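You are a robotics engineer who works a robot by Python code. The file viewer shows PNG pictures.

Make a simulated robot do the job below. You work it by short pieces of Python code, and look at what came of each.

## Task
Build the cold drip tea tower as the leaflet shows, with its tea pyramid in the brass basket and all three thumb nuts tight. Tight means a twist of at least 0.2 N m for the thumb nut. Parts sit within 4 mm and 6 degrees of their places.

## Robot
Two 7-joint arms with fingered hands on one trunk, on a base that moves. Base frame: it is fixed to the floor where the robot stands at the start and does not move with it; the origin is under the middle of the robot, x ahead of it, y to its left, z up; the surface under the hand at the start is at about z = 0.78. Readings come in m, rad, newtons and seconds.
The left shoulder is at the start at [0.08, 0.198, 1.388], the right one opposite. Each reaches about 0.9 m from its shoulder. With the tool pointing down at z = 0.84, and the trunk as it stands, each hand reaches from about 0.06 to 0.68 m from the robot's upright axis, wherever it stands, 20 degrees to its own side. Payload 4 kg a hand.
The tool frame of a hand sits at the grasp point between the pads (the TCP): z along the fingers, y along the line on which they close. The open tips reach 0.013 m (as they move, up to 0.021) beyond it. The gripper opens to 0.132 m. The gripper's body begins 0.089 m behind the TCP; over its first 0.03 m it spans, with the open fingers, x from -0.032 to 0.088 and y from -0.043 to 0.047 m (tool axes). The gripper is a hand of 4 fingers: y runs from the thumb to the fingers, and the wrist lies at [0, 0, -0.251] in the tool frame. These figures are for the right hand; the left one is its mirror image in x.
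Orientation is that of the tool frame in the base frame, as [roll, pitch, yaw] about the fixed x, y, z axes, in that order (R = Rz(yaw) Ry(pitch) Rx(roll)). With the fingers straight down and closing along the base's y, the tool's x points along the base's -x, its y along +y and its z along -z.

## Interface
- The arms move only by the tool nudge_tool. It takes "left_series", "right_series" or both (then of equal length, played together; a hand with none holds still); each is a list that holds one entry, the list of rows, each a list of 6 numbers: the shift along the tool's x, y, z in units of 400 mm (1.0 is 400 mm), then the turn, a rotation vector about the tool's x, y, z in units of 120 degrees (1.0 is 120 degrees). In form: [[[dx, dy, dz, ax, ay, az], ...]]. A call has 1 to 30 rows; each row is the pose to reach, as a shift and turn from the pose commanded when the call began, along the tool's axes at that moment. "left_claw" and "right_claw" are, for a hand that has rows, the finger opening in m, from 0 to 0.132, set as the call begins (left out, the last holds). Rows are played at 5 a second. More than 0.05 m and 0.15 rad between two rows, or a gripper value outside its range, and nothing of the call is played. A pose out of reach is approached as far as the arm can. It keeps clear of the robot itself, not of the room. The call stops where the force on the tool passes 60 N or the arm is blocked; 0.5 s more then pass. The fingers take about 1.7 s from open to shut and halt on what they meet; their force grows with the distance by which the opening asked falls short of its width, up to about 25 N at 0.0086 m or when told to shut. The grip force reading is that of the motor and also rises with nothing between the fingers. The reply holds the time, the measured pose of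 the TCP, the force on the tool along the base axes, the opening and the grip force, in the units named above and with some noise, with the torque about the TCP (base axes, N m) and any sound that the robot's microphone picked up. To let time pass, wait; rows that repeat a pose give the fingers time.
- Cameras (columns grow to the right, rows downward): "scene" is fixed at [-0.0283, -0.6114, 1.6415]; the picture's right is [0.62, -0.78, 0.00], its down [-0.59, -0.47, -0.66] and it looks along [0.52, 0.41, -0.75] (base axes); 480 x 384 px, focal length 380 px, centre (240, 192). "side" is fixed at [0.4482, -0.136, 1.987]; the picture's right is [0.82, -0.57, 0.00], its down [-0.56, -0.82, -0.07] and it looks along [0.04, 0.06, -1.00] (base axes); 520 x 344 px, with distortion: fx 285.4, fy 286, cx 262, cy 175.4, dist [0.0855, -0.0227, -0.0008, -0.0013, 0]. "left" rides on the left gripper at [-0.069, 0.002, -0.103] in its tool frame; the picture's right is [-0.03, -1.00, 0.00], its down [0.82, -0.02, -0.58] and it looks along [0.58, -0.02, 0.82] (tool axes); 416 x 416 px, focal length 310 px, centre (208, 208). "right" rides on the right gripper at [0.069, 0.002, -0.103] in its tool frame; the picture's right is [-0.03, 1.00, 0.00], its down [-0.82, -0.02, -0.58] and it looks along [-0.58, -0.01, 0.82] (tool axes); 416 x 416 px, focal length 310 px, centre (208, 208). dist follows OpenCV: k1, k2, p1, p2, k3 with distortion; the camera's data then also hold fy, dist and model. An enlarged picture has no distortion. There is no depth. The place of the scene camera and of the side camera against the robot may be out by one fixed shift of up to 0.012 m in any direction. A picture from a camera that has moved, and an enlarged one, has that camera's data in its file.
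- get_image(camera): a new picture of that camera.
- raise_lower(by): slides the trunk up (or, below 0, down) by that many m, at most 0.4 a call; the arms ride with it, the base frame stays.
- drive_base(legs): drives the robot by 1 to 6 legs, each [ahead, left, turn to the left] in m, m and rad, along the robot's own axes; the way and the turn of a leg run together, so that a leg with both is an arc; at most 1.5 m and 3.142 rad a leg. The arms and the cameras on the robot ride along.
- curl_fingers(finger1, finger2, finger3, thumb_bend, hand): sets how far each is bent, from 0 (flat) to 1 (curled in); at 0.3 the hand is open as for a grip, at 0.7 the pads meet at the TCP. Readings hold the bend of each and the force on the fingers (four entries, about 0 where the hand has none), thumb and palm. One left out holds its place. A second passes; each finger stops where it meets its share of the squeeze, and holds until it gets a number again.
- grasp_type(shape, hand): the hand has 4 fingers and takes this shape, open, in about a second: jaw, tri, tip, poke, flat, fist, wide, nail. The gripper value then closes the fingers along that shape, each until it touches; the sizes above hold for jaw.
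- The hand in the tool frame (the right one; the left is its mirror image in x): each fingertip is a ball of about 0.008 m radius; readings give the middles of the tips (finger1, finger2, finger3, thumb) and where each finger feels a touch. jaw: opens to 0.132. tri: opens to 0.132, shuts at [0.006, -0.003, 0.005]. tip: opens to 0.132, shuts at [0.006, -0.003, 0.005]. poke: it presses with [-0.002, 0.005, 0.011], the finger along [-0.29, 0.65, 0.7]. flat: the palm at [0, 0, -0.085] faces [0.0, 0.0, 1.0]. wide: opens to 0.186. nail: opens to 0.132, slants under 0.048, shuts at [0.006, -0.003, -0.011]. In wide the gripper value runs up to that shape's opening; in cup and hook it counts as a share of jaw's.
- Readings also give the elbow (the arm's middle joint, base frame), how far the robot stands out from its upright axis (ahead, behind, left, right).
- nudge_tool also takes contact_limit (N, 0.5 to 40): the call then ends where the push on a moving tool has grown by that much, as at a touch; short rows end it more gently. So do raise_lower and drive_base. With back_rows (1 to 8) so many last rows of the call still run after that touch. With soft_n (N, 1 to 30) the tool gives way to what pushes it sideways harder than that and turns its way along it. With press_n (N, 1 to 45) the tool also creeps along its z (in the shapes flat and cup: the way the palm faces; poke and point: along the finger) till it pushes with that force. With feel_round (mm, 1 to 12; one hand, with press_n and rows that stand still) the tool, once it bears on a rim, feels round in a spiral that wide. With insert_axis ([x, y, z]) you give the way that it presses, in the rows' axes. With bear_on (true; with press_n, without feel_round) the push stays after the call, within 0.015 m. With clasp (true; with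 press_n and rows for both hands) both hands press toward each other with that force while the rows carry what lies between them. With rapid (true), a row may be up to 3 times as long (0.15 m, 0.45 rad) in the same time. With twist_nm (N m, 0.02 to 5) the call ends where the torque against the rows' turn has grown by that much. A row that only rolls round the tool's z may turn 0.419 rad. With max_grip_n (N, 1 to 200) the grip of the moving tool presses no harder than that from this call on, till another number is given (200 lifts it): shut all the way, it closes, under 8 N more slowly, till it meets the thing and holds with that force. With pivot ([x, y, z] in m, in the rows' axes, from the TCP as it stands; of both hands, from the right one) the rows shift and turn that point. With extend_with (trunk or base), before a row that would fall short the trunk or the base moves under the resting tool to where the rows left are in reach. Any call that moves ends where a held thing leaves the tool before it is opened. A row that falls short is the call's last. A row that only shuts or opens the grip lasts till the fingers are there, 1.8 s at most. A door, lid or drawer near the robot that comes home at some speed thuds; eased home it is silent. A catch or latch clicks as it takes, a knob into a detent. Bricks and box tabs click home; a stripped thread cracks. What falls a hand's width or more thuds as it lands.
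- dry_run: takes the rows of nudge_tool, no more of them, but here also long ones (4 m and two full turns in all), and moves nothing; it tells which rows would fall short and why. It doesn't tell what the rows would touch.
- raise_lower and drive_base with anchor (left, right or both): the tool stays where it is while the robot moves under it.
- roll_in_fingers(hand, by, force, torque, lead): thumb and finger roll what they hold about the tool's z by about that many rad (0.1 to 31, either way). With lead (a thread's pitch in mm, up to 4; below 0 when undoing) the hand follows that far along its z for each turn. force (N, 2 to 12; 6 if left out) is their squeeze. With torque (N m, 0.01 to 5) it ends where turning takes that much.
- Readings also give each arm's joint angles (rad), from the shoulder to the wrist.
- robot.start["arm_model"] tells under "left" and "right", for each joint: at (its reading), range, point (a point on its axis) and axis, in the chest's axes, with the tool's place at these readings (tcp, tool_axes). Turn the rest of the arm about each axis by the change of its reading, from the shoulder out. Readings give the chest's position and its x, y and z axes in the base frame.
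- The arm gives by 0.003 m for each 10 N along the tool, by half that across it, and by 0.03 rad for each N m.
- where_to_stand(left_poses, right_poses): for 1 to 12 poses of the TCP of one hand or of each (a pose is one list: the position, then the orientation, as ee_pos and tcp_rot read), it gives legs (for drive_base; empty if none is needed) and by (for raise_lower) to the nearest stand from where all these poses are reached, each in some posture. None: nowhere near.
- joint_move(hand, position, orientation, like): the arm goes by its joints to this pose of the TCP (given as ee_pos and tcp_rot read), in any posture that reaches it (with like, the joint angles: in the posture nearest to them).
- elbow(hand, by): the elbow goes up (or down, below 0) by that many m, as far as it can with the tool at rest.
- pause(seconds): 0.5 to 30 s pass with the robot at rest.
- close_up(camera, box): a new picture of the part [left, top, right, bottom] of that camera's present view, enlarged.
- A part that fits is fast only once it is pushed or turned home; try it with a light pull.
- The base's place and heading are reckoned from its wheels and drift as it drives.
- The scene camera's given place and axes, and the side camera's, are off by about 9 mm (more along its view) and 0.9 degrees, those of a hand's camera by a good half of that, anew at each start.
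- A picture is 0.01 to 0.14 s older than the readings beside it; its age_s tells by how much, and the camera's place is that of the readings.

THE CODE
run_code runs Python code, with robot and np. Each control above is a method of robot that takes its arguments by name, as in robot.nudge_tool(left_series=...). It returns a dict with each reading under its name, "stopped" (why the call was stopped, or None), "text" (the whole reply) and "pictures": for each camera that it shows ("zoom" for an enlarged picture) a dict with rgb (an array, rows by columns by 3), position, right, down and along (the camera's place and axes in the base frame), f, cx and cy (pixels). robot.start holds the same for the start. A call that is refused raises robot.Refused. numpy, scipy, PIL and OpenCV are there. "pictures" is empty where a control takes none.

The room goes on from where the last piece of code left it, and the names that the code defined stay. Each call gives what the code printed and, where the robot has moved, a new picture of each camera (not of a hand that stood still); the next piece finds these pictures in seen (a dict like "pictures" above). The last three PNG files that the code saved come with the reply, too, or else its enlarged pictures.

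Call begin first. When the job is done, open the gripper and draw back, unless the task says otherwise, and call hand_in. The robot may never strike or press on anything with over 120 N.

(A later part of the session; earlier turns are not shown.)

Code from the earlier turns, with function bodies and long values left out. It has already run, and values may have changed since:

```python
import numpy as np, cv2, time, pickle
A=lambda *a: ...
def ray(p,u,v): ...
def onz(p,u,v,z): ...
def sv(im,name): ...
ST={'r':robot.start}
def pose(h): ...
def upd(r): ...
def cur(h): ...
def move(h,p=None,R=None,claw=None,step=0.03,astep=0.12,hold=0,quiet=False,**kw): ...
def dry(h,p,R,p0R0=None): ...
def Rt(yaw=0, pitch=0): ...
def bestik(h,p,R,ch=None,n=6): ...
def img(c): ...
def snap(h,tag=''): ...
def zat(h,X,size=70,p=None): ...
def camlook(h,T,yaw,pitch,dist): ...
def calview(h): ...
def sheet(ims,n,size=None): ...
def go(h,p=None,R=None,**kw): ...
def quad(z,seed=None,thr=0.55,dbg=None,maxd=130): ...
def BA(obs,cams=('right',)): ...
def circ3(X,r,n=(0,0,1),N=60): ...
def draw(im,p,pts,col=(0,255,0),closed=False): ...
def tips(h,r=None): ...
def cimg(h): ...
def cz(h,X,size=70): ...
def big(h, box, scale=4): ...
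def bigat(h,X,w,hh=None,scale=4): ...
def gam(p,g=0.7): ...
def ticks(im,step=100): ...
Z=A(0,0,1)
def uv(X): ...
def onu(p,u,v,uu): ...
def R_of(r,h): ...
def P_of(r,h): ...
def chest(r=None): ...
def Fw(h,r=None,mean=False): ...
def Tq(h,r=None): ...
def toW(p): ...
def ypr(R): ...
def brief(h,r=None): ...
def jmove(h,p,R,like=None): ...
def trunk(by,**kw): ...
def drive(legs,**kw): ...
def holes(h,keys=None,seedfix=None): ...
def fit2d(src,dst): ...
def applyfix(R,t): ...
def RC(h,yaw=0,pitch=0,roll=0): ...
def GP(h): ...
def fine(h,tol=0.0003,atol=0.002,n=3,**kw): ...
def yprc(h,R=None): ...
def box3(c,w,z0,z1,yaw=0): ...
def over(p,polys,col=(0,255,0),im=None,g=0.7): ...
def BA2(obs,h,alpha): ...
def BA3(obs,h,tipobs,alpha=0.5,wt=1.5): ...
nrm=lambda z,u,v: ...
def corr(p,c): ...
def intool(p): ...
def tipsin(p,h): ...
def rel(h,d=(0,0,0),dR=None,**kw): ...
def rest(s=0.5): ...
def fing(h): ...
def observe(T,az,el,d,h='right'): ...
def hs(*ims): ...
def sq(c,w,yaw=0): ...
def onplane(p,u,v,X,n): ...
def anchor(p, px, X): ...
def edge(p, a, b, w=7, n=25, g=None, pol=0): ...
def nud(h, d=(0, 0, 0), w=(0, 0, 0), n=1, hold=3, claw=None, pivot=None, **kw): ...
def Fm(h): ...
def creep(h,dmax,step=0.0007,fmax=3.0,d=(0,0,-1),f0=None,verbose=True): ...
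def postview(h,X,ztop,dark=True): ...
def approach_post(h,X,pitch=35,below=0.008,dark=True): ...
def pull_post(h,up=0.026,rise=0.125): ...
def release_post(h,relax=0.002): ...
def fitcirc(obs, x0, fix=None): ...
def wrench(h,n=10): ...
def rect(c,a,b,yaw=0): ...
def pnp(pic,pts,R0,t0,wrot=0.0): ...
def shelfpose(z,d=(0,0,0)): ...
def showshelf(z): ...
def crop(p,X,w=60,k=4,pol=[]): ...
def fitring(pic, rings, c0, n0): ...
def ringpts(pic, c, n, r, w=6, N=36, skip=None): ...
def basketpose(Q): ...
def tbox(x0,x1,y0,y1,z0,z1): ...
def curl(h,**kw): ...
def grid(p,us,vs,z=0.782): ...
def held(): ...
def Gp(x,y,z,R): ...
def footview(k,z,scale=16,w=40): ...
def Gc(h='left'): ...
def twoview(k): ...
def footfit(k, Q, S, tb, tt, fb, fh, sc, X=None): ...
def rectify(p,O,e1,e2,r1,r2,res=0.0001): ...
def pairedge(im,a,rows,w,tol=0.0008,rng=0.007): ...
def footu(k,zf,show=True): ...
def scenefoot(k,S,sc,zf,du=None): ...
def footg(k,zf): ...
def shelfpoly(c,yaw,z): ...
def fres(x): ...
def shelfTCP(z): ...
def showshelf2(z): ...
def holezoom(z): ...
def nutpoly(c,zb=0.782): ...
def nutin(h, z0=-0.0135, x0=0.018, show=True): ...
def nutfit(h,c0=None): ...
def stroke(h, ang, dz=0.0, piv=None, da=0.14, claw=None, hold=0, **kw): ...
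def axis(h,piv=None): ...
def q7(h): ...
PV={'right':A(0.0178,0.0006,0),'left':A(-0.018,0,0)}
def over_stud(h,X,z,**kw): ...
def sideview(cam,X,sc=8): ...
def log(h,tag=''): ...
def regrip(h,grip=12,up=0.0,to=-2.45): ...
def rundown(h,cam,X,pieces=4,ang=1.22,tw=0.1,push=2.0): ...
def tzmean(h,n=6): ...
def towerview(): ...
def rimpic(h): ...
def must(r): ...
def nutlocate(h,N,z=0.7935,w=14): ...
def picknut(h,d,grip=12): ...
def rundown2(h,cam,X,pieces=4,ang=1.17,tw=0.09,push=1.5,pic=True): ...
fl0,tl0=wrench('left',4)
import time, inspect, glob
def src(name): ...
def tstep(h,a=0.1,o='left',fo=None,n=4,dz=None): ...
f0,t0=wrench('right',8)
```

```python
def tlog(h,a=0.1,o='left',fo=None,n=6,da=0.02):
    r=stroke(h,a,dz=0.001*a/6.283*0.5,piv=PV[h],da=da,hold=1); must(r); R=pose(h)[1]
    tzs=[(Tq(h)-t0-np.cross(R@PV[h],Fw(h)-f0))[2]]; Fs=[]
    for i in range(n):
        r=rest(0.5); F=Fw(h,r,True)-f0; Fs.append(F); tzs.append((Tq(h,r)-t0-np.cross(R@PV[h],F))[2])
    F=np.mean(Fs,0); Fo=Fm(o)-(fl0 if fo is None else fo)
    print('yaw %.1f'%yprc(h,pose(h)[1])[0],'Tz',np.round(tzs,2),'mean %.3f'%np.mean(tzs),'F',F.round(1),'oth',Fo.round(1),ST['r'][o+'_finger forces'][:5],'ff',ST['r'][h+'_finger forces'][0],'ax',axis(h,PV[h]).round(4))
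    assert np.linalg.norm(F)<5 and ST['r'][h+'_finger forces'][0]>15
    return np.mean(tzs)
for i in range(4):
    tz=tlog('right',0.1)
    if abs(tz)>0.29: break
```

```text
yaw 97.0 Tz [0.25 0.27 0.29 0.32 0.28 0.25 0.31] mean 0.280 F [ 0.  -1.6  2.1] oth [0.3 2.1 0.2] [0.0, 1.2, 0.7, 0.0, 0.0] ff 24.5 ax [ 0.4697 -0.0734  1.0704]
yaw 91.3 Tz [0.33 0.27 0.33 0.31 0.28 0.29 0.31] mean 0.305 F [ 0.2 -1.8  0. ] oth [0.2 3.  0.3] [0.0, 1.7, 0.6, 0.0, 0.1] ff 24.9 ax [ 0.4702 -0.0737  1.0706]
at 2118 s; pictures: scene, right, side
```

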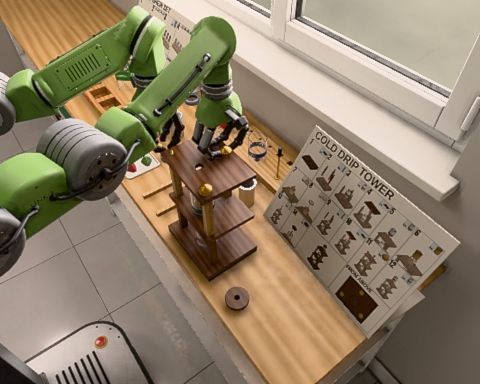

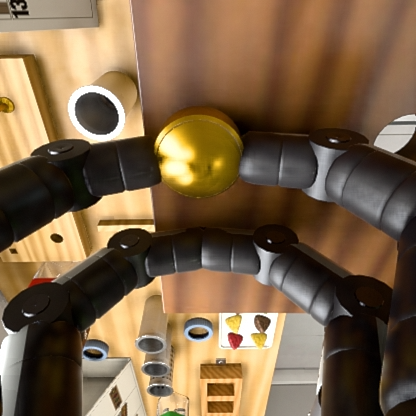

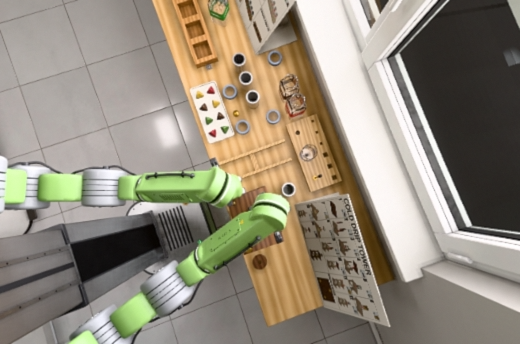

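```python
tz=tzmean('right',12)
if tz<0.27:
    tlog('right',0.07); tz=tzmean('right',12)
must(stroke('right',-0.12,piv=PV['right'],da=0.03,hold=2)); tzmean('right',3)
nud('right',[0,0,0.001],claw=0.038,hold=6); log('right','open'); tzmean('right',6)
must(rel('right',[0,0,0.043],step=0.008)); assert pose('right')[0][2]>1.11
print('left F',(Fm('left')-fl0).round(1), ST['r']['left_finger forces'])
```

```text
mean F [ 0.2 -1.9  0.2] Tz about nut 0.257 (raw 0.260) q7 -0.644 ff [24.6, 0.0, 0.1, 0.0, 24.8]
yaw 87.3 Tz [0.34 0.3  0.31 0.31 0.28 0.35 0.36] mean 0.322 F [-0.3 -1.8  0.1] oth [0.3 2.7 0.3] [0.1, 1.9, 0.5, 0.0, 0.0] ff 25.8 ax [ 0.4694 -0.0736  1.0706]
  mean F [-0.1 -1.8  0.3] Tz about nut 0.317 (raw 0.318) q7 -0.583 ff [25.8, 0.1, 0.0, 0.1, 25.2]
  mean F [ 1.  -0.   2.1] Tz about nut 0.060 (raw 0.078) q7 -0.682 ff [22.8, 0.0, 0.0, 0.0, 23.9]
open q7 -0.68 axis [ 0.4689 -0.0732  1.0716] F [0.4 0.1 0.2] Tz -0.05 ff [0.1, 0.0, 0.0, 0.0, 0.0]  []
  mean F [-0.1 -0.  -0.1] Tz about nut -0.012 (raw -0.014) q7 -0.682 ff [0.0, 0.1, 0.1, 0.0, 0.0]
R p [ 0.467  -0.0559  1.1148] ypr [93.29 -0.34  0.32] F [ 0.2 -0.1 -0.9] T [ 0.01  0.02 -0.01] w 0.0392 gf 0.1 
left F [-0.4  0.7  0.3] [0.0, 0.1, 0.4, 0.0, 0.0, 0.0]
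at 2145 s; pictures: scene, right, side
```

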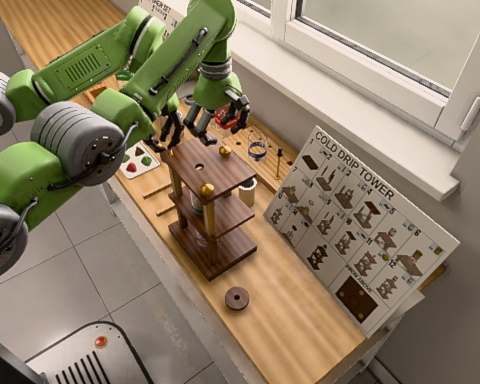

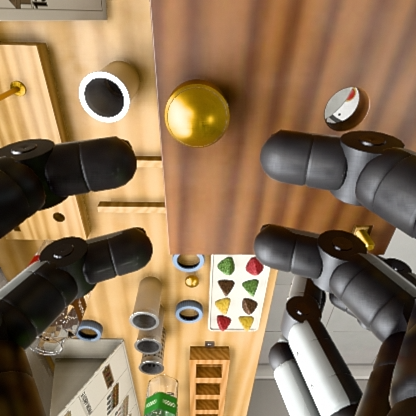

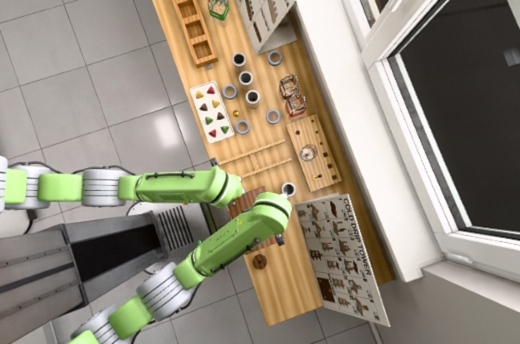

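```python
R=RC('right',100,0)
go('right',A(0.373,-0.145,1.115)-R@PV['right'],R,step=0.02)
must(rel('right',[0,0,-0.016],step=0.006))
d,im=nutlocate('right',A(0.373,-0.145),z=1.0859); print(d); sv(ticks(im,50),'a.png')
```

```text
R p [ 0.3704 -0.128   1.1146] ypr [99.93  0.23 -0.21] F [0.3 0.4 0.4] T [ 0.    0.03 -0.04] w 0.0392 gf 0.0 
R p [ 0.3689 -0.1281  1.099 ] ypr [99.93  0.23 -0.15] F [ 0.1  0.8 -0.3] T [ 0.   -0.01 -0.06] w 0.0392 gf 0.0 
nut [ 0.374  -0.1475  1.0859] pinch [ 0.3719 -0.146   1.099 ] res 0.11 25
[ 0.0021 -0.0015 -0.0131]
at 2148 s; pictures: scene, right, side, a.png
```

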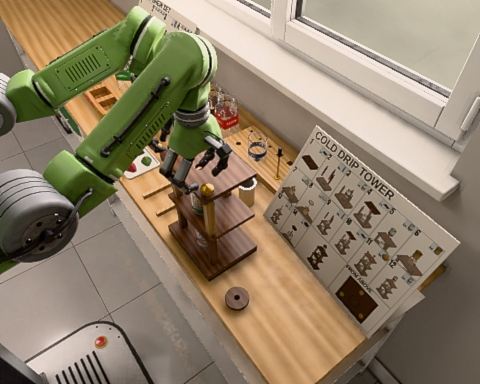

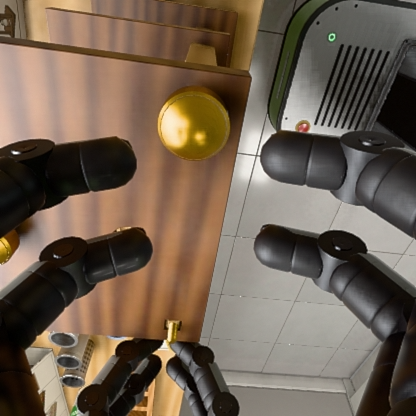

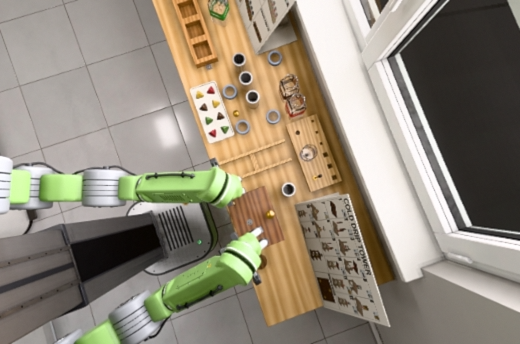

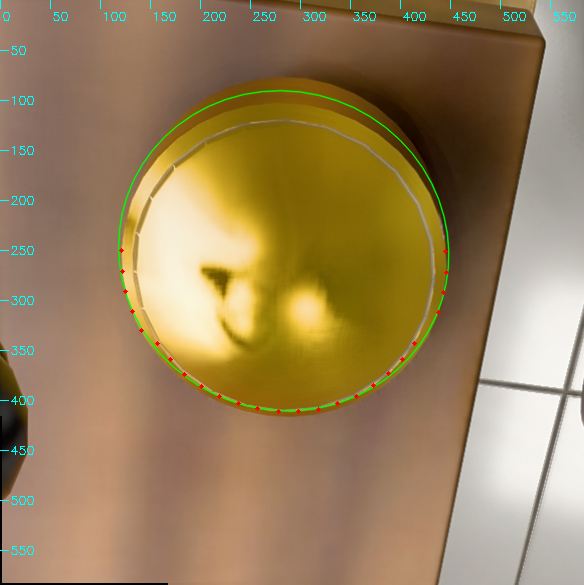

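```python
must(rel('right',[0.0015,-0.0008,-0.013],step=0.005))
d,im=nutlocate('right',A(0.374,-0.147),z=1.0859); print(d); sv(ticks(im,50),'a.png')
assert np.linalg.norm(d[:2])<0.002
must(rel('right',[d[0]*0.6,d[1]*0.6,-0.012],step=0.004))
ff,_=wrench('right',2); s,F=creep('right',0.008,0.001,1.0,f0=ff); brief('right')
```

```text
R p [ 0.372  -0.128   1.0843] ypr [99.93  0.11 -0.21] F [-0.6 -0.7  0.2] T [0.02 0.   0.02] w 0.0392 gf 0.0 
nut [ 0.3743 -0.1471  1.0859] pinch [ 0.3739 -0.1459  1.0854] res 0.1 25
[ 0.0003 -0.0012  0.0005]
R p [ 0.3704 -0.1296  1.073 ] ypr [99.93  0.23 -0.15] F [-0.2  0.8  0.5] T [-0.   -0.02 -0.01] w 0.0392 gf 0.1 
creep [(1.0, [0.0, -0.1, 0.0]), (2.0, [0.1, 0.4, 0.1]), (3.0, [0.4, -0.1, 0.3]), (4.0, [0.1, -0.2, 0.3]), (5.0, [-0.3, -0.2, 1.4])] 
R p [ 0.3716 -0.1287  1.0675] ypr [99.93  0.23 -0.21] F [-0.4 -0.5  1.2] T [ 0.05 -0.04 -0.01] w 0.0385 gf 0.0
at 2156 s; pictures: scene, right, side, a.png
```

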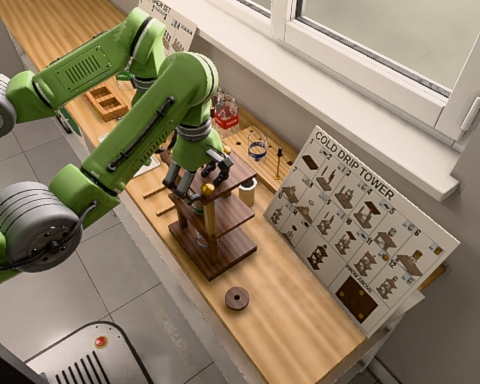

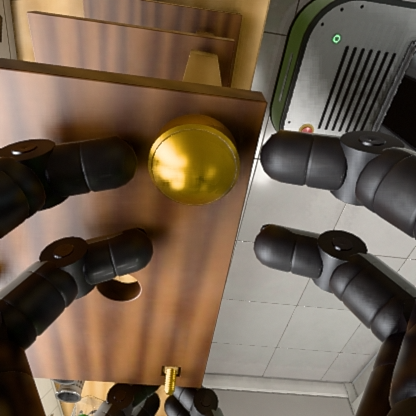

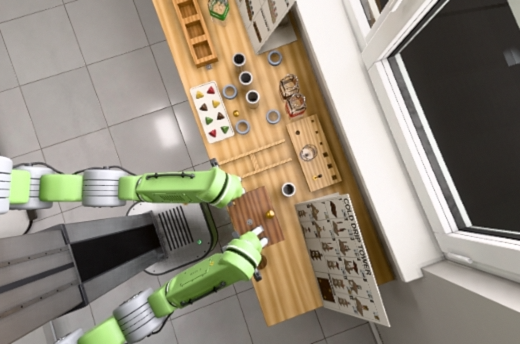

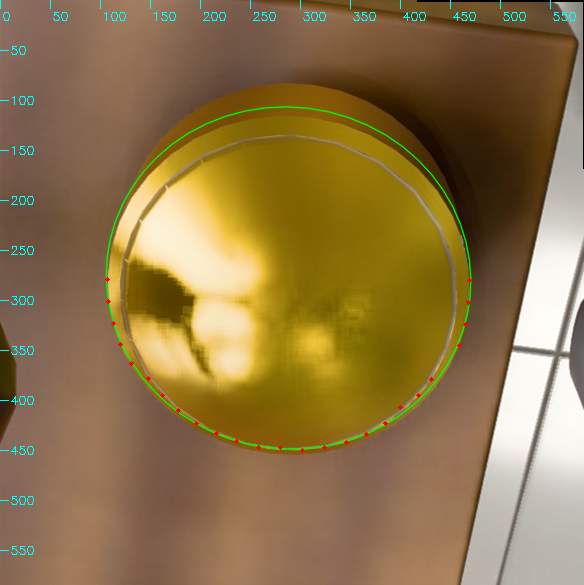

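```python
nud('right',[0.0007,0.0003,0.0022]); f0,t0=wrench('right',8); print(f0,t0)
b0=bigat('side',A(0.42,-0.03,1.07),60,60,8)
r=move('right',claw=0,hold=8,max_grip_n=24); log('right','grip'); tzmean('right',4)
for i in range(3):
    tz=tlog('right',0.1)
    if abs(tz)>0.28: break
b1=bigat('side',A(0.42,-0.03,1.07),60,60,8)
sp=shelfpoly(A(0.4201,-0.0730),0.45,1.073)[:1]
sv(hs(ticks(over(b0,sp,g=0.8),50),ticks(over(b1,sp,g=0.8),50)),'a.png')
```

```text
[-0.0412  0.0604 -0.0075] [-0.0021  0.0033  0.01  ]
R p [ 0.373  -0.1291  1.069 ] ypr [99.93  0.23 -0.21] F [ 0.6 -0.6 -0.1] T [0.01 0.01 0.02] w 0.0091 gf 23.8 
grip q7 -1.10 axis [ 0.3758 -0.1473  1.0689] F [-0.1 -0.   0.1] Tz 0.01 ff [22.0, 0.0, 0.0, 0.2, 22.6]  []
  mean F [ 0.8 -0.2 -0.1] Tz about nut -0.019 (raw -0.005) q7 -1.103 ff [21.7, 0.0, 0.0, 0.0, 22.1]
yaw 94.5 Tz [0.16 0.15 0.11 0.1  0.12 0.1  0.13] mean 0.125 F [-0.3 -0.4 -0. ] oth [0.2 0.9 0.2] [0.0, 0.6, 0.2, 0.0, 0.1] ff 23.6 ax [ 0.375  -0.1471  1.0696]
yaw 88.6 Tz [0.24 0.19 0.17 0.19 0.18 0.16 0.2 ] mean 0.191 F [-0.2 -0.1 -0. ] oth [-0.3  0.9 -0.2] [0.0, 0.7, 0.0, 0.0, 0.0] ff 23.5 ax [ 0.3749 -0.1475  1.0704]
yaw 83.2 Tz [0.34 0.35 0.31 0.32 0.34 0.3  0.33] mean 0.327 F [-0.9 -0.7 -0. ] oth [0.2 1.1 0.1] [0.0, 1.3, 0.0, 0.0, 0.0] ff 25.4 ax [ 0.3753 -0.1466  1.0713]
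at 2180 s; pictures: scene, right, side, a.png
```

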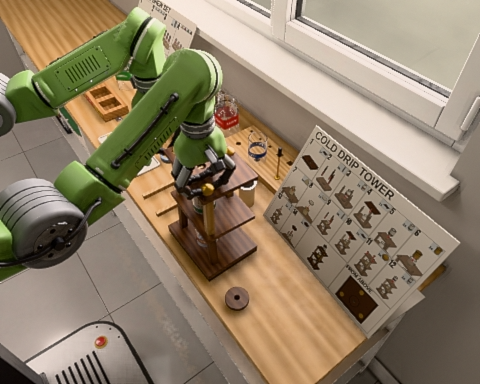

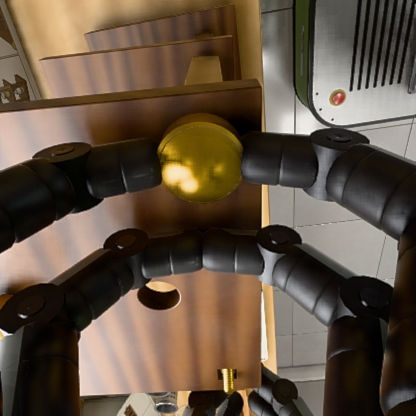

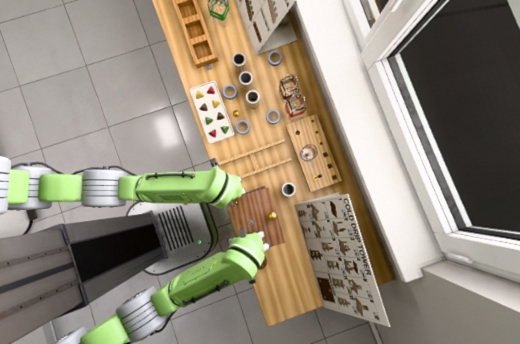

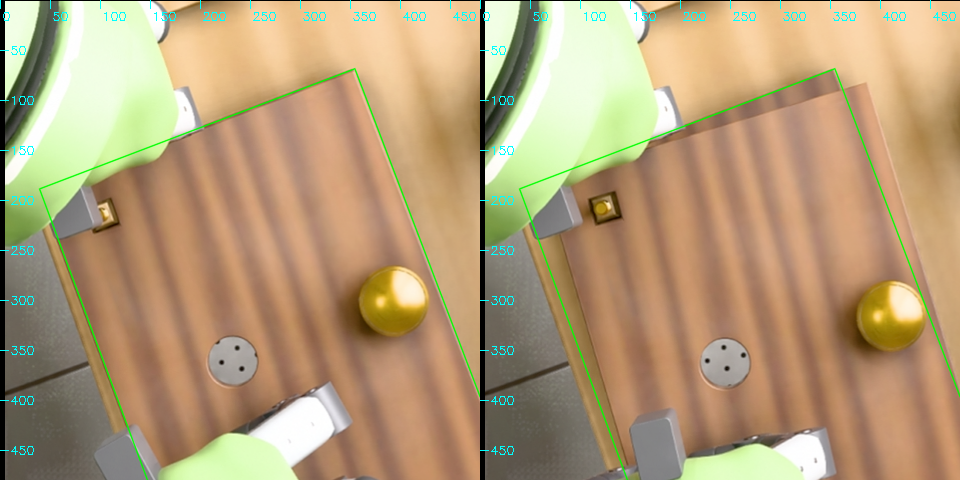

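```python
ims=[]
for i in range(3):
    tz=tlog('right',-0.09,n=4)
    b=bigat('side',A(0.42,-0.03,1.07),60,60,8); ims.append(ticks(over(b,sp,g=0.8),50))
    if tz<-0.03: break
sv(hs(*ims),'a.png')
```

```text
yaw 88.0 Tz [0.15 0.09 0.09 0.07 0.1 ] mean 0.103 F [ 0.4 -1.3  0.1] oth [-0.7  1.5  0.1] [0.1, 1.7, 0.1, 0.1, 0.1] ff 22.4 ax [ 0.3738 -0.1472  1.0707]
yaw 93.0 Tz [0.1  0.08 0.13 0.12 0.09] mean 0.105 F [-0.2  0.4  0.2] oth [ 0.  -0.1 -0.4] [0.1, 0.1, 0.0, 0.0, 0.0] ff 23.0 ax [ 0.3743 -0.1481  1.0698]
yaw 98.0 Tz [-0.04 -0.1  -0.09 -0.08 -0.11] mean -0.085 F [ 0.4  0.2 -0. ] oth [ 0.1  0.5 -0.3] [0.0, 0.0, 0.4, 0.0, 0.1] ff 22.2 ax [ 0.376  -0.1471  1.0702]
at 2191 s; pictures: scene, right, side, a.png
```

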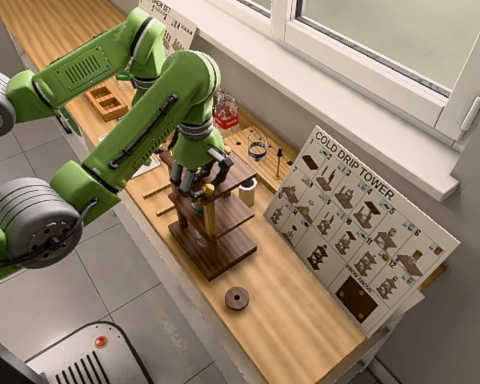

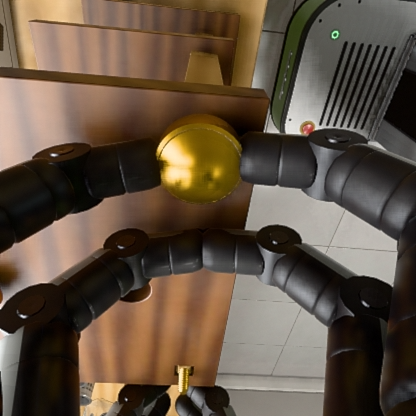

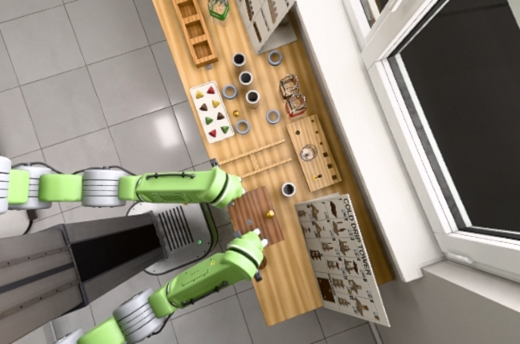

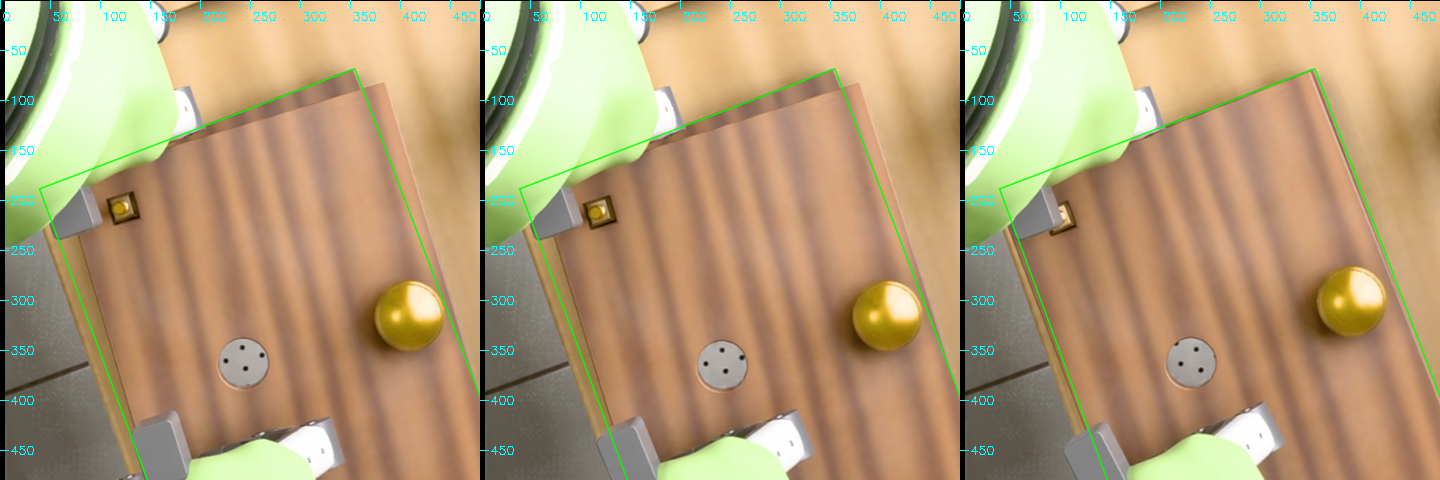

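```python
tlog('right',0.045,n=3)
nud('right',[0,0,0.001],claw=0.039,hold=6); log('right','open')
must(rel('right',[0,0,0.045],step=0.008)); assert pose('right')[0][2]>1.11
must(rel('left',[0,0.012,0],step=0.004)); must(rel('left',[0,0.03,0.02],step=0.015))
a,b=towerview()
```

```text
yaw 95.7 Tz [ 0.01 -0.03 -0.01  0.03] mean -0.001 F [ 0.2  0.6 -0. ] oth [ 0.1  0.6 -0.1] [0.0, 0.0, 0.3, 0.1, 0.0] ff 22.2 ax [ 0.3758 -0.147   1.0702]
open q7 -1.02 axis [ 0.3739 -0.1459  1.0724] F [ 0.  0. -0.] Tz 0.02 ff [0.0, 0.0, 0.1, 0.1, 0.0]  []
R p [ 0.3739 -0.1294  1.1165] ypr [95.64  0.46 -0.09] F [-0.4  0.2  0.3] T [-0.    0.02 -0.01] w 0.0397 gf 0.0 
L p [0.3747 0.0532 1.0725] ypr [90.14 -0.   -0.03] F [-0.  -0.3  0.5] T [ 0.03  0.01 -0.01] w 0.0023 gf 0.1 
L p [0.3748 0.0835 1.0927] ypr [90.19 -0.11 -0.03] F [-0.9 -0.3  0.6] T [-0.01  0.01  0.  ] w 0.0023 gf 0.2
at 2200 s; pictures: scene, right, left, side, a.png
```

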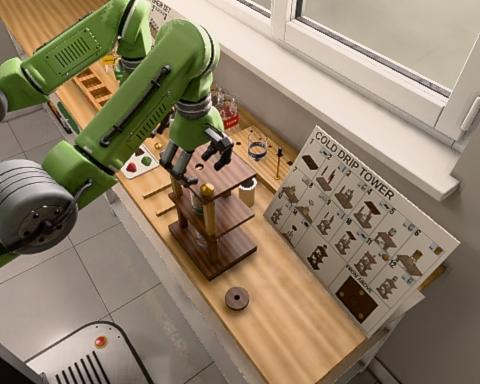

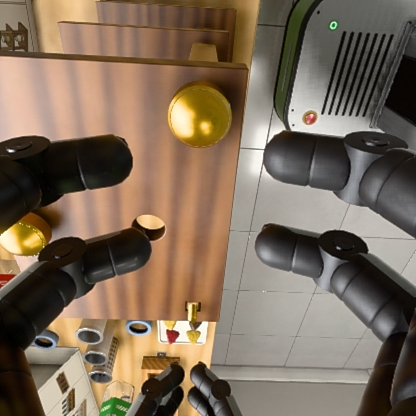

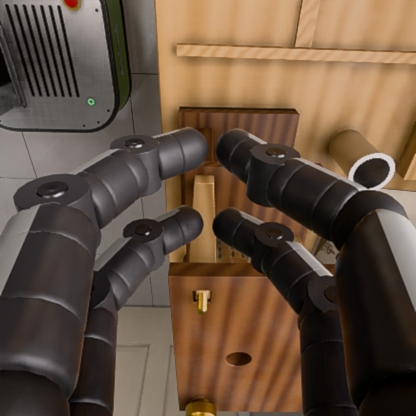

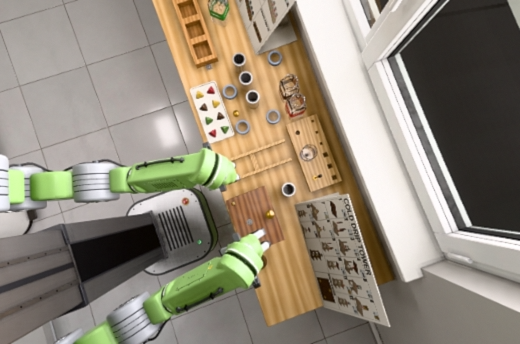

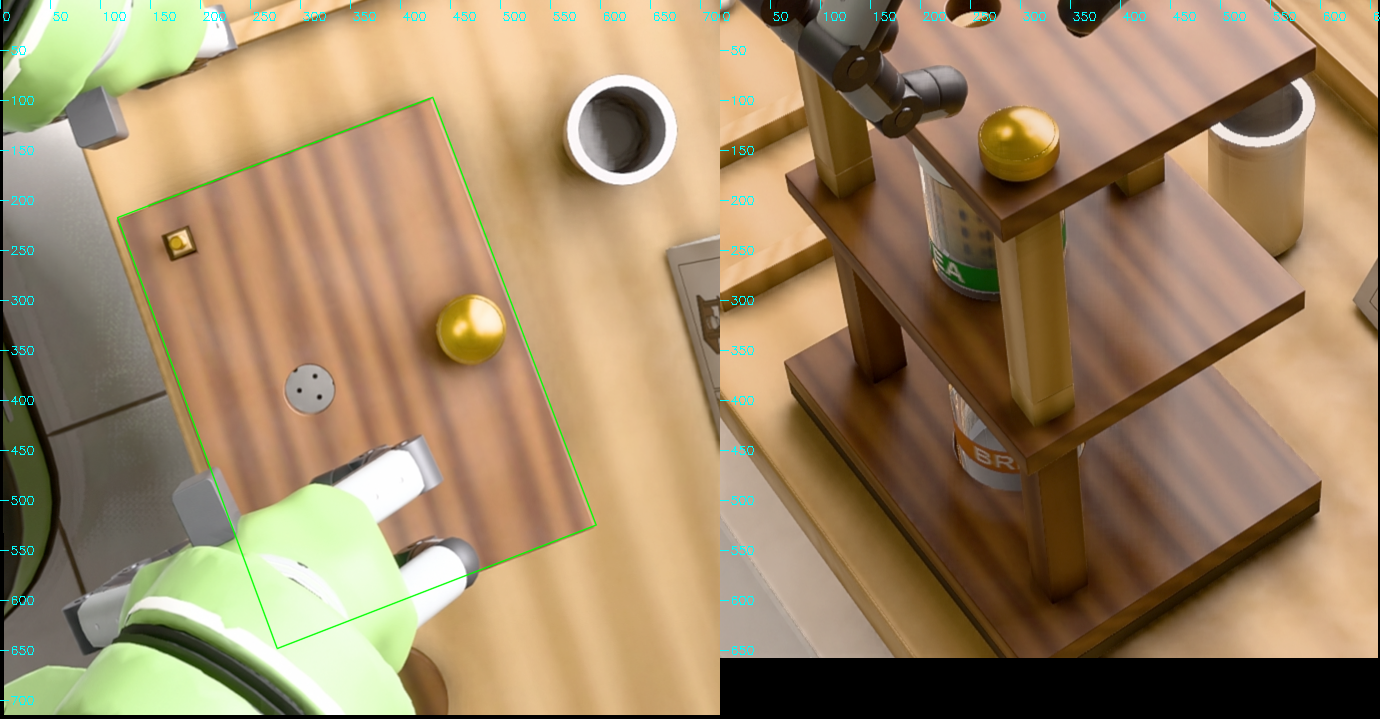

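```python
src('onplane'); src('circ3')
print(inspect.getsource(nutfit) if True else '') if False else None
P=intool(cimg('right'))
for px in [(28,148),(375,143),(63,248),(342,241)]:
    x=0.018+0.009 if px[1]<200 else -0.018+0.009
    o,d=ray(P,*px); print(px,(o+d*(x-o[0])/d[0]).round(4))
print(A(ST['r']['right_fingertips']).round(4))
b=bigat('side',A(0.49,0.355,0.79),70,70,10)
N3=A(0.4837,0.3527)
sv(ticks(over(b,[circ3(A(*N3,0.795),0.0135,Z),circ3(A(0.48,0.28,0.797),0.029,Z),circ3(A(0.48,0.44,0.797),0.029,Z),circ3(A(0.567,0.3685,0.87),0.022,Z)],g=0.8),50),'a.png')
print('scene cam',cimg('scene')['position'])
```

```text
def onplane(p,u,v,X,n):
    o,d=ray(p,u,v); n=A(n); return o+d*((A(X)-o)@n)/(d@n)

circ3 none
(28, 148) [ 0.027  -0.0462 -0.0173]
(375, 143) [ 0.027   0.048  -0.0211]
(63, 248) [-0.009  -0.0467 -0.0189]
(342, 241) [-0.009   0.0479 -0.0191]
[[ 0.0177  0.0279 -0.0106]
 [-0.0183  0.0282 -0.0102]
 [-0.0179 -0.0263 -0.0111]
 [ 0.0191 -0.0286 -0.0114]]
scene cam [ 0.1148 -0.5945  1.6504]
at 2200 s; pictures: a.png
```

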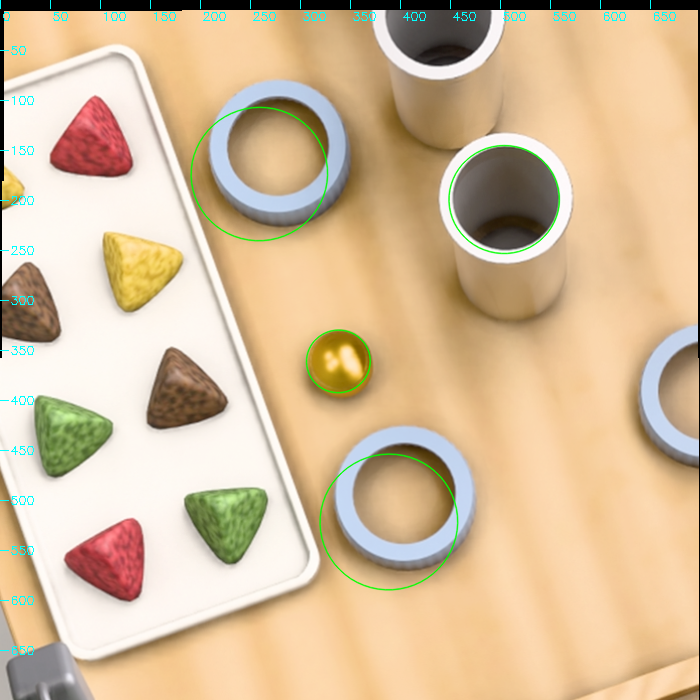

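```python
for nm,px,z in [('ring1',(405,492),0.80),('ring2',(279,146),0.80),('cup',(506,198),0.87),('nut',(339,361),0.795),('trayA',(318,555),0.79),('trayB',(135,58),0.79),('pyr',(267,490),0.79),('pyr2',(227,402),0.79),('pyr3',(182,262),0.79)]:
    print(nm,onz(b,*px,z).round(4))
print('cup r',np.linalg.norm(onz(b,572,198,0.87)-onz(b,506,198,0.87)),'ring r',np.linalg.norm(onz(b,474,492,0.80)-onz(b,405,492,0.80)))
go('right',A(0.33,-0.27,1.12),RC('right',70,20),step=0.03)
go('left',A(0.42,0.25,1.08),RC('left',-40,0),step=0.03,claw=0.036)
trunk(1.335-chest()[0][2])
```

```text
ring1 [0.4907 0.2889 0.8   ]
ring2 [0.4919 0.4474 0.8   ]
cup [0.5679 0.3688 0.87  ]
nut [0.484  0.3528 0.795 ]
trayA [0.4471 0.2788 0.79  ]
trayB [0.4474 0.5091 0.79  ]
pyr [0.4364 0.3126 0.79  ]
pyr2 [0.4334 0.3542 0.79  ]
pyr3 [0.4361 0.418  0.79  ]
cup r 0.026310141946718445 ring r 0.02901737189379911
Traceback (most recent call last):
  File "code236", line 4, in <module>
    go('right',A(0.33,-0.27,1.12),RC('right',70,20),step=0.03)
    ~~^^^^^^^^^^^^^^^^^^^^^^^^^^^^^^^^^^^^^^^^^^^^^^^^^^^^^^^^
  File "code13", line 6, in go
    raise RuntimeError('DRY: '+t)
RuntimeError: DRY: right hand would fall short: row 4 (row 4: joint 3, 6 at its end (1 is at the shoulder); short by 0.039 m and 0.14 rad; no clear posture reaches the last pose from here; it does with the base -0.071 m ahead and 0.071 to the left; it does with the tool turned by [-0.14, -0.209, -0.087] rad about the base axes; with extend_with the robot looks for a place from which the rows are in reach)
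right fingertips at the last pose, as now bent (base frame): [[0.218, -0.344, 1.123], [0.237, -0.317, 1.136], [0.282, -0.348, 1.135], [0.263, -0.377, 1.123]]
at 2200 s; pictures: scene, side
```

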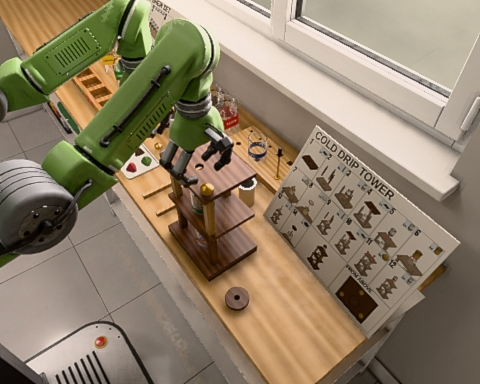

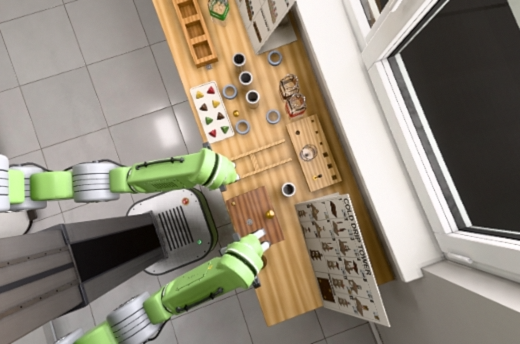

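```python
T=A(0.3715,-0.0015,1.087)
for az in (50,60,70,80,90,100):
    for d in (0.32,):
        p,R=observe(T,az,10,d,'right'); print(az,d,p.round(3),yprc('right',R),dry('right',p,R)[:90])
print(chest())
```

```text
50 0.32 [ 0.246 -0.148  1.118] [50.  44.7 -0. ] every row is in reach
right fingertips at the last pose, as now bent (base frame): [[0.168
60 0.32 [ 0.273 -0.167  1.118] [60.  44.7  0. ] every row is in reach
right fingertips at the last pose, as now bent (base frame): [[0.188
70 0.32 [ 0.303 -0.182  1.118] [70.  44.7  0. ] every row is in reach
right fingertips at the last pose, as now bent (base frame): [[0.214
80 0.32 [ 0.336 -0.191  1.118] [80.  44.7 -0. ] every row is in reach
right fingertips at the last pose, as now bent (base frame): [[0.244
90 0.32 [ 0.369 -0.194  1.118] [90.  44.7 -0. ] every row is in reach
right fingertips at the last pose, as now bent (base frame): [[0.277
100 0.32 [ 0.403 -0.192  1.118] [100.   44.7   0. ] every row is in reach
right fingertips at the last pose, as now bent (base frame): [[0.313
(array([-0.1136, -0.0082,  1.4252]), array([[ 0.9999, -0.0109,  0.0021],
       [ 0.0109,  0.9999,  0.    ],
       [-0.002 ,  0.    ,  1.    ]]))
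at 2200 s; pictures: scene, side
```

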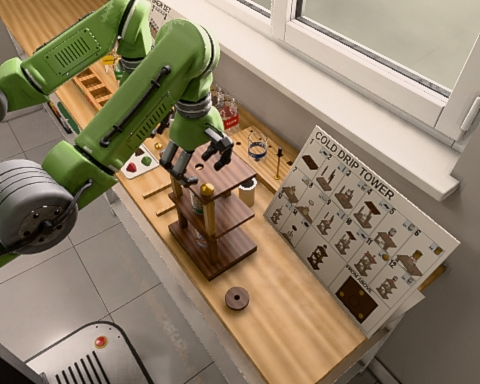

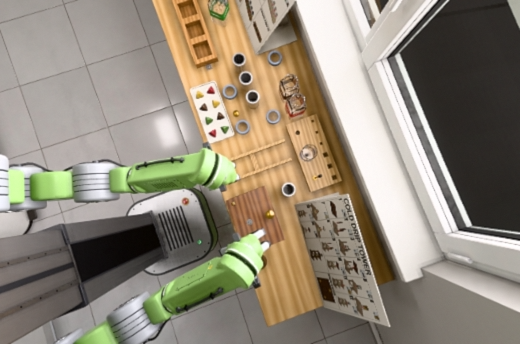

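```python
go('right',A(0.37,-0.21,1.125),RC('right',90,20),step=0.02)
go('right',A(0.34,-0.27,1.16),RC('right',80,45),step=0.03)
go('left',A(0.42,0.25,1.06),RC('left',-45,0),step=0.03,claw=0.036)
trunk(1.335-chest()[0][2]); brief('right'); brief('left')
```

```text
R p [ 0.371  -0.2123  1.1239] ypr [89.91 20.45 -0.15] F [ 0.3 -0.   0.6] T [ 0.   -0.02  0.05] w 0.0397 gf 0.1 
Traceback (most recent call last):
  File "code238", line 2, in <module>
    go('right',A(0.34,-0.27,1.16),RC('right',80,45),step=0.03)
    ~~^^^^^^^^^^^^^^^^^^^^^^^^^^^^^^^^^^^^^^^^^^^^^^^^^^^^^^^^
  File "code13", line 6, in go
    raise RuntimeError('DRY: '+t)
RuntimeError: DRY: right hand would fall short: row 1, 2, 3, 4 (row 1: joint 3, 6 at its end (1 is at the shoulder); short by 0.02 m and 0.122 rad; no clear posture reaches the last pose from here; it does with the base -0.071 m ahead and 0.071 to the left; it does with the tool turned by [-0.07, -0.175, -0.192] rad about the base axes; with extend_with the robot looks for a place from which the rows are in reach)
right fingertips at the last pose, as now bent (base frame): [[0.228, -0.353, 1.154], [0.239, -0.33, 1.179], [0.289, -0.353, 1.179], [0.279, -0.377, 1.153]]
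at 2202 s; pictures: scene, right, side
```

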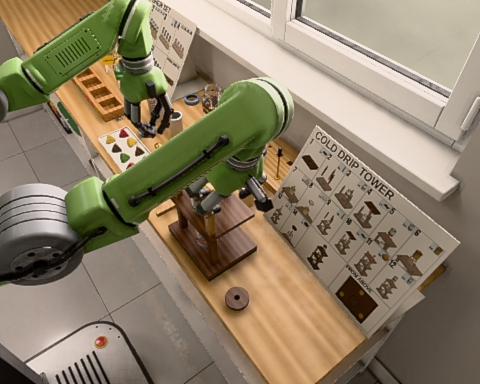

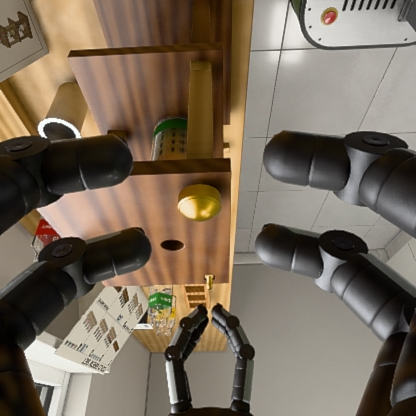

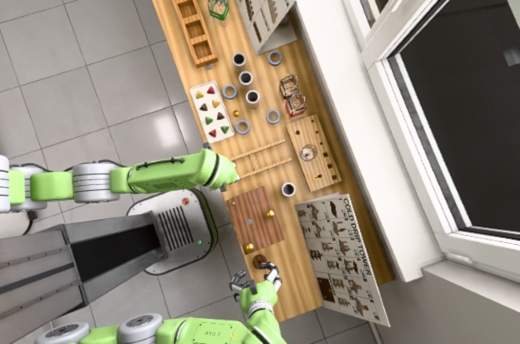

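```python
print(np.round(ST['r']['right_joint angles'],2))
for p,y,pt in [((0.30,-0.22,1.125),60,35),((0.27,-0.22,1.125),50,45),((0.33,-0.25,1.125),60,30),((0.33,-0.25,1.125),45,40),((0.27,-0.19,1.125),50,45)]:
    print(p,y,pt,dry('right',A(p),RC('right',y,pt))[:100])
```

```text
[ 0.24 -0.3   1.65  0.67  2.25  2.85 -1.34]
(0.3, -0.22, 1.125) 60 35 every row is in reach
right fingertips at the last pose, as now bent (base frame): [[0.201, -0.283, 
(0.27, -0.22, 1.125) 50 45 every row is in reach
right fingertips at the last pose, as now bent (base frame): [[0.174, -0.269, 
(0.33, -0.25, 1.125) 60 30 every row is in reach
right fingertips at the last pose, as now bent (base frame): [[0.223, -0.319, 
(0.33, -0.25, 1.125) 45 40 every row is in reach
right fingertips at the last pose, as now bent (base frame): [[0.225, -0.31, 1
(0.27, -0.19, 1.125) 50 45 every row is in reach
right fingertips at the last pose, as now bent (base frame): [[0.181, -0.24, 1
at 2202 s; pictures: scene, side
```

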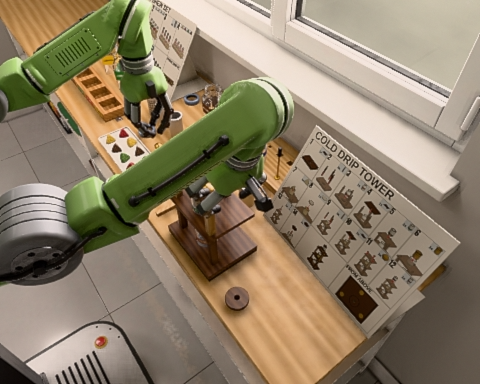

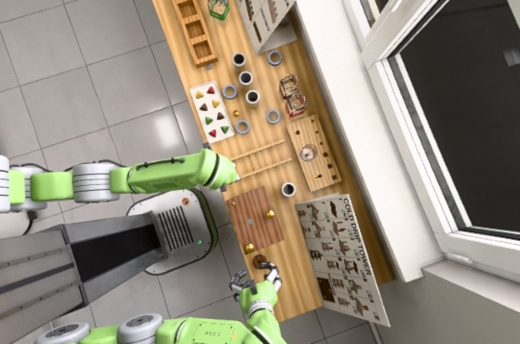

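```python
go('right',A(0.27,-0.22,1.125),RC('right',50,45),step=0.03)
go('left',A(0.42,0.25,1.06),RC('left',-45,0),step=0.03,claw=0.036)
trunk(1.335-chest()[0][2]); brief('right'); brief('left')
```

```text
R p [ 0.2677 -0.2225  1.1235] ypr [49.69 45.26  0.15] F [ 0.8 -0.1  0. ] T [0.01 0.   0.03] w 0.0397 gf 0.1 
L p [0.4192 0.2507 1.0606] ypr [134.94   0.06   0.32] F [-1.6  0.  -0.3] T [-0.01 -0.02 -0.03] w 0.0376 gf 0.1 
chest [-0.1147 -0.0076  1.338 ] None
R p [ 0.267  -0.2221  1.0458] ypr [49.8  45.15  0.15] F [0.3 0.5 0.7] T [ 0.02  0.01 -0.01] w 0.0397 gf 0.1 
L p [0.4185 0.252  0.9815] ypr [134.83   0.06   0.26] F [-0.2  0.1 -1.3] T [0.01 0.   0.03] w 0.0376 gf 0.1
at 2207 s; pictures: scene, right, left, side
```

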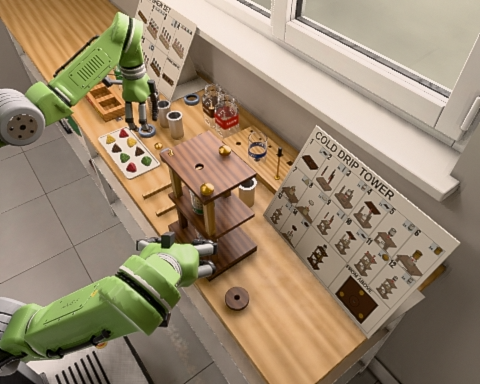

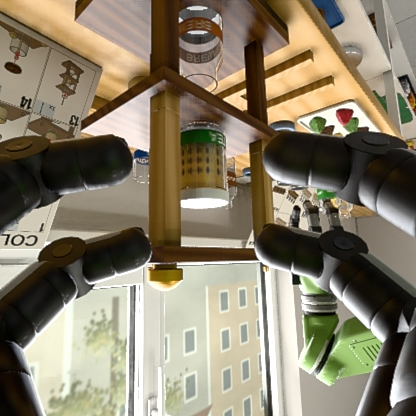

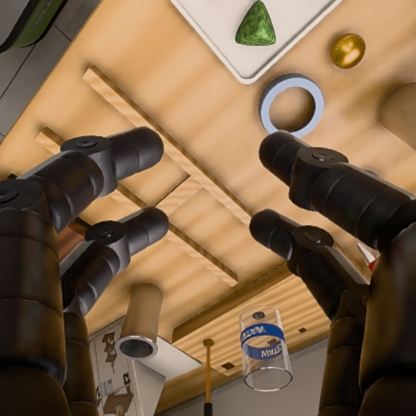

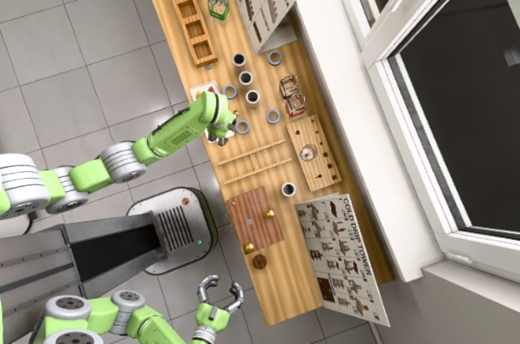

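```python
q=big('right',[130,90,290,300],4); sv(gam(q,0.8)[::-1,::-1].copy(),'a.png')
P=intool(cimg('left'))
for px in [(85,145),(322,156),(103,230),(314,236),(4,190)]:
    x=-0.018-0.009 if px[1]<200 else 0.018-0.009
    o,d=ray(P,*px); print(px,(o+d*(x-o[0])/d[0]).round(4))
print(A(ST['r']['left_fingertips']).round(4))
N3=A(0.484,0.3528)
def clear(yaw,shape):
    R=RC('left',yaw,0)
    if shape=='nail': ch=[(0.0265,-0.0105),(0.047,-0.019),(0.058,-0.05),(0.045,-0.095)]; zt=0.7795
    else: ch=[(0.0265,0.005),(0.041,-0.012),(0.052,-0.045),(0.042,-0.09)]; zt=0.7955
    p=A(*N3,zt)-R@A(-0.018,0,0); pts=[]
    for x in (-0.018,0.018):
        for s in (1,-1):
            for k in range(3):
                for t in np.linspace(0,1,8):
                    y,z=(1-t)*A(ch[k])+t*A(ch[k+1]); pts.append((p+R@A(x,s*y,z),0.008 if (k==0 and t<0.6) else 0.0105))
    for x in (0.032,-0.05):
        for y in np.linspace(-.045,.045,7): pts.append((p+R@A(x,y,-0.089),0.0))
    out={}
    for nm,c,r,top in [('r1',(0.4907,0.2889),0.029,0.80),('r2',(0.4919,0.4474),0.029,0.80),('cup',(0.568,0.369),0.0265,0.87)]:
        out[nm]=round(1000*min(np.hypot(max(np.linalg.norm(X[:2]-A(c))-r,0),max(X[2]-top,0))-rr for X,rr in pts),1)
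    out['tray']=round(1000*min(np.hypot(max(X[0]-0.4475,0),max(X[2]-0.792,0))-rr for X,rr in pts),1)
    out['pyr']=round(1000*min(np.hypot(max(X[0]-0.433,0),max(X[2]-0.805,0))-rr for X,rr in pts),1)
    return out
for sh in ('nail','jaw'):
    for y in range(-180,180,15):
        c=clear(y,sh)
        if min(c.values())>-3: print(sh,y,c)
```

```text
(85, 145) [-0.027   0.0403 -0.0138]
(322, 156) [-0.027  -0.0341 -0.0168]
(103, 230) [ 0.009   0.0411 -0.0121]
(314, 236) [ 0.009  -0.041  -0.0125]
(4, 190) [-0.027   0.0509 -0.0414]
[[-0.0182  0.0264  0.0057]
 [ 0.0183  0.0269  0.005 ]
 [ 0.0185 -0.0261  0.0046]
 [-0.0174 -0.0252  0.0047]]
jaw -90 {'r1': np.float64(-2.8), 'r2': np.float64(59.4), 'cup': np.float64(-1.1), 'tray': np.float64(-1.2), 'pyr': np.float64(-0.2)}
jaw 45 {'r1': np.float64(3.3), 'r2': np.float64(4.2), 'cup': np.float64(-2.1), 'tray': np.float64(4.4), 'pyr': np.float64(11.6)}
jaw 90 {'r1': np.float64(29.9), 'r2': np.float64(24.5), 'cup': np.float64(-1.1), 'tray': np.float64(-1.2), 'pyr': np.float64(-0.2)}
at 2207 s; pictures: a.png
```

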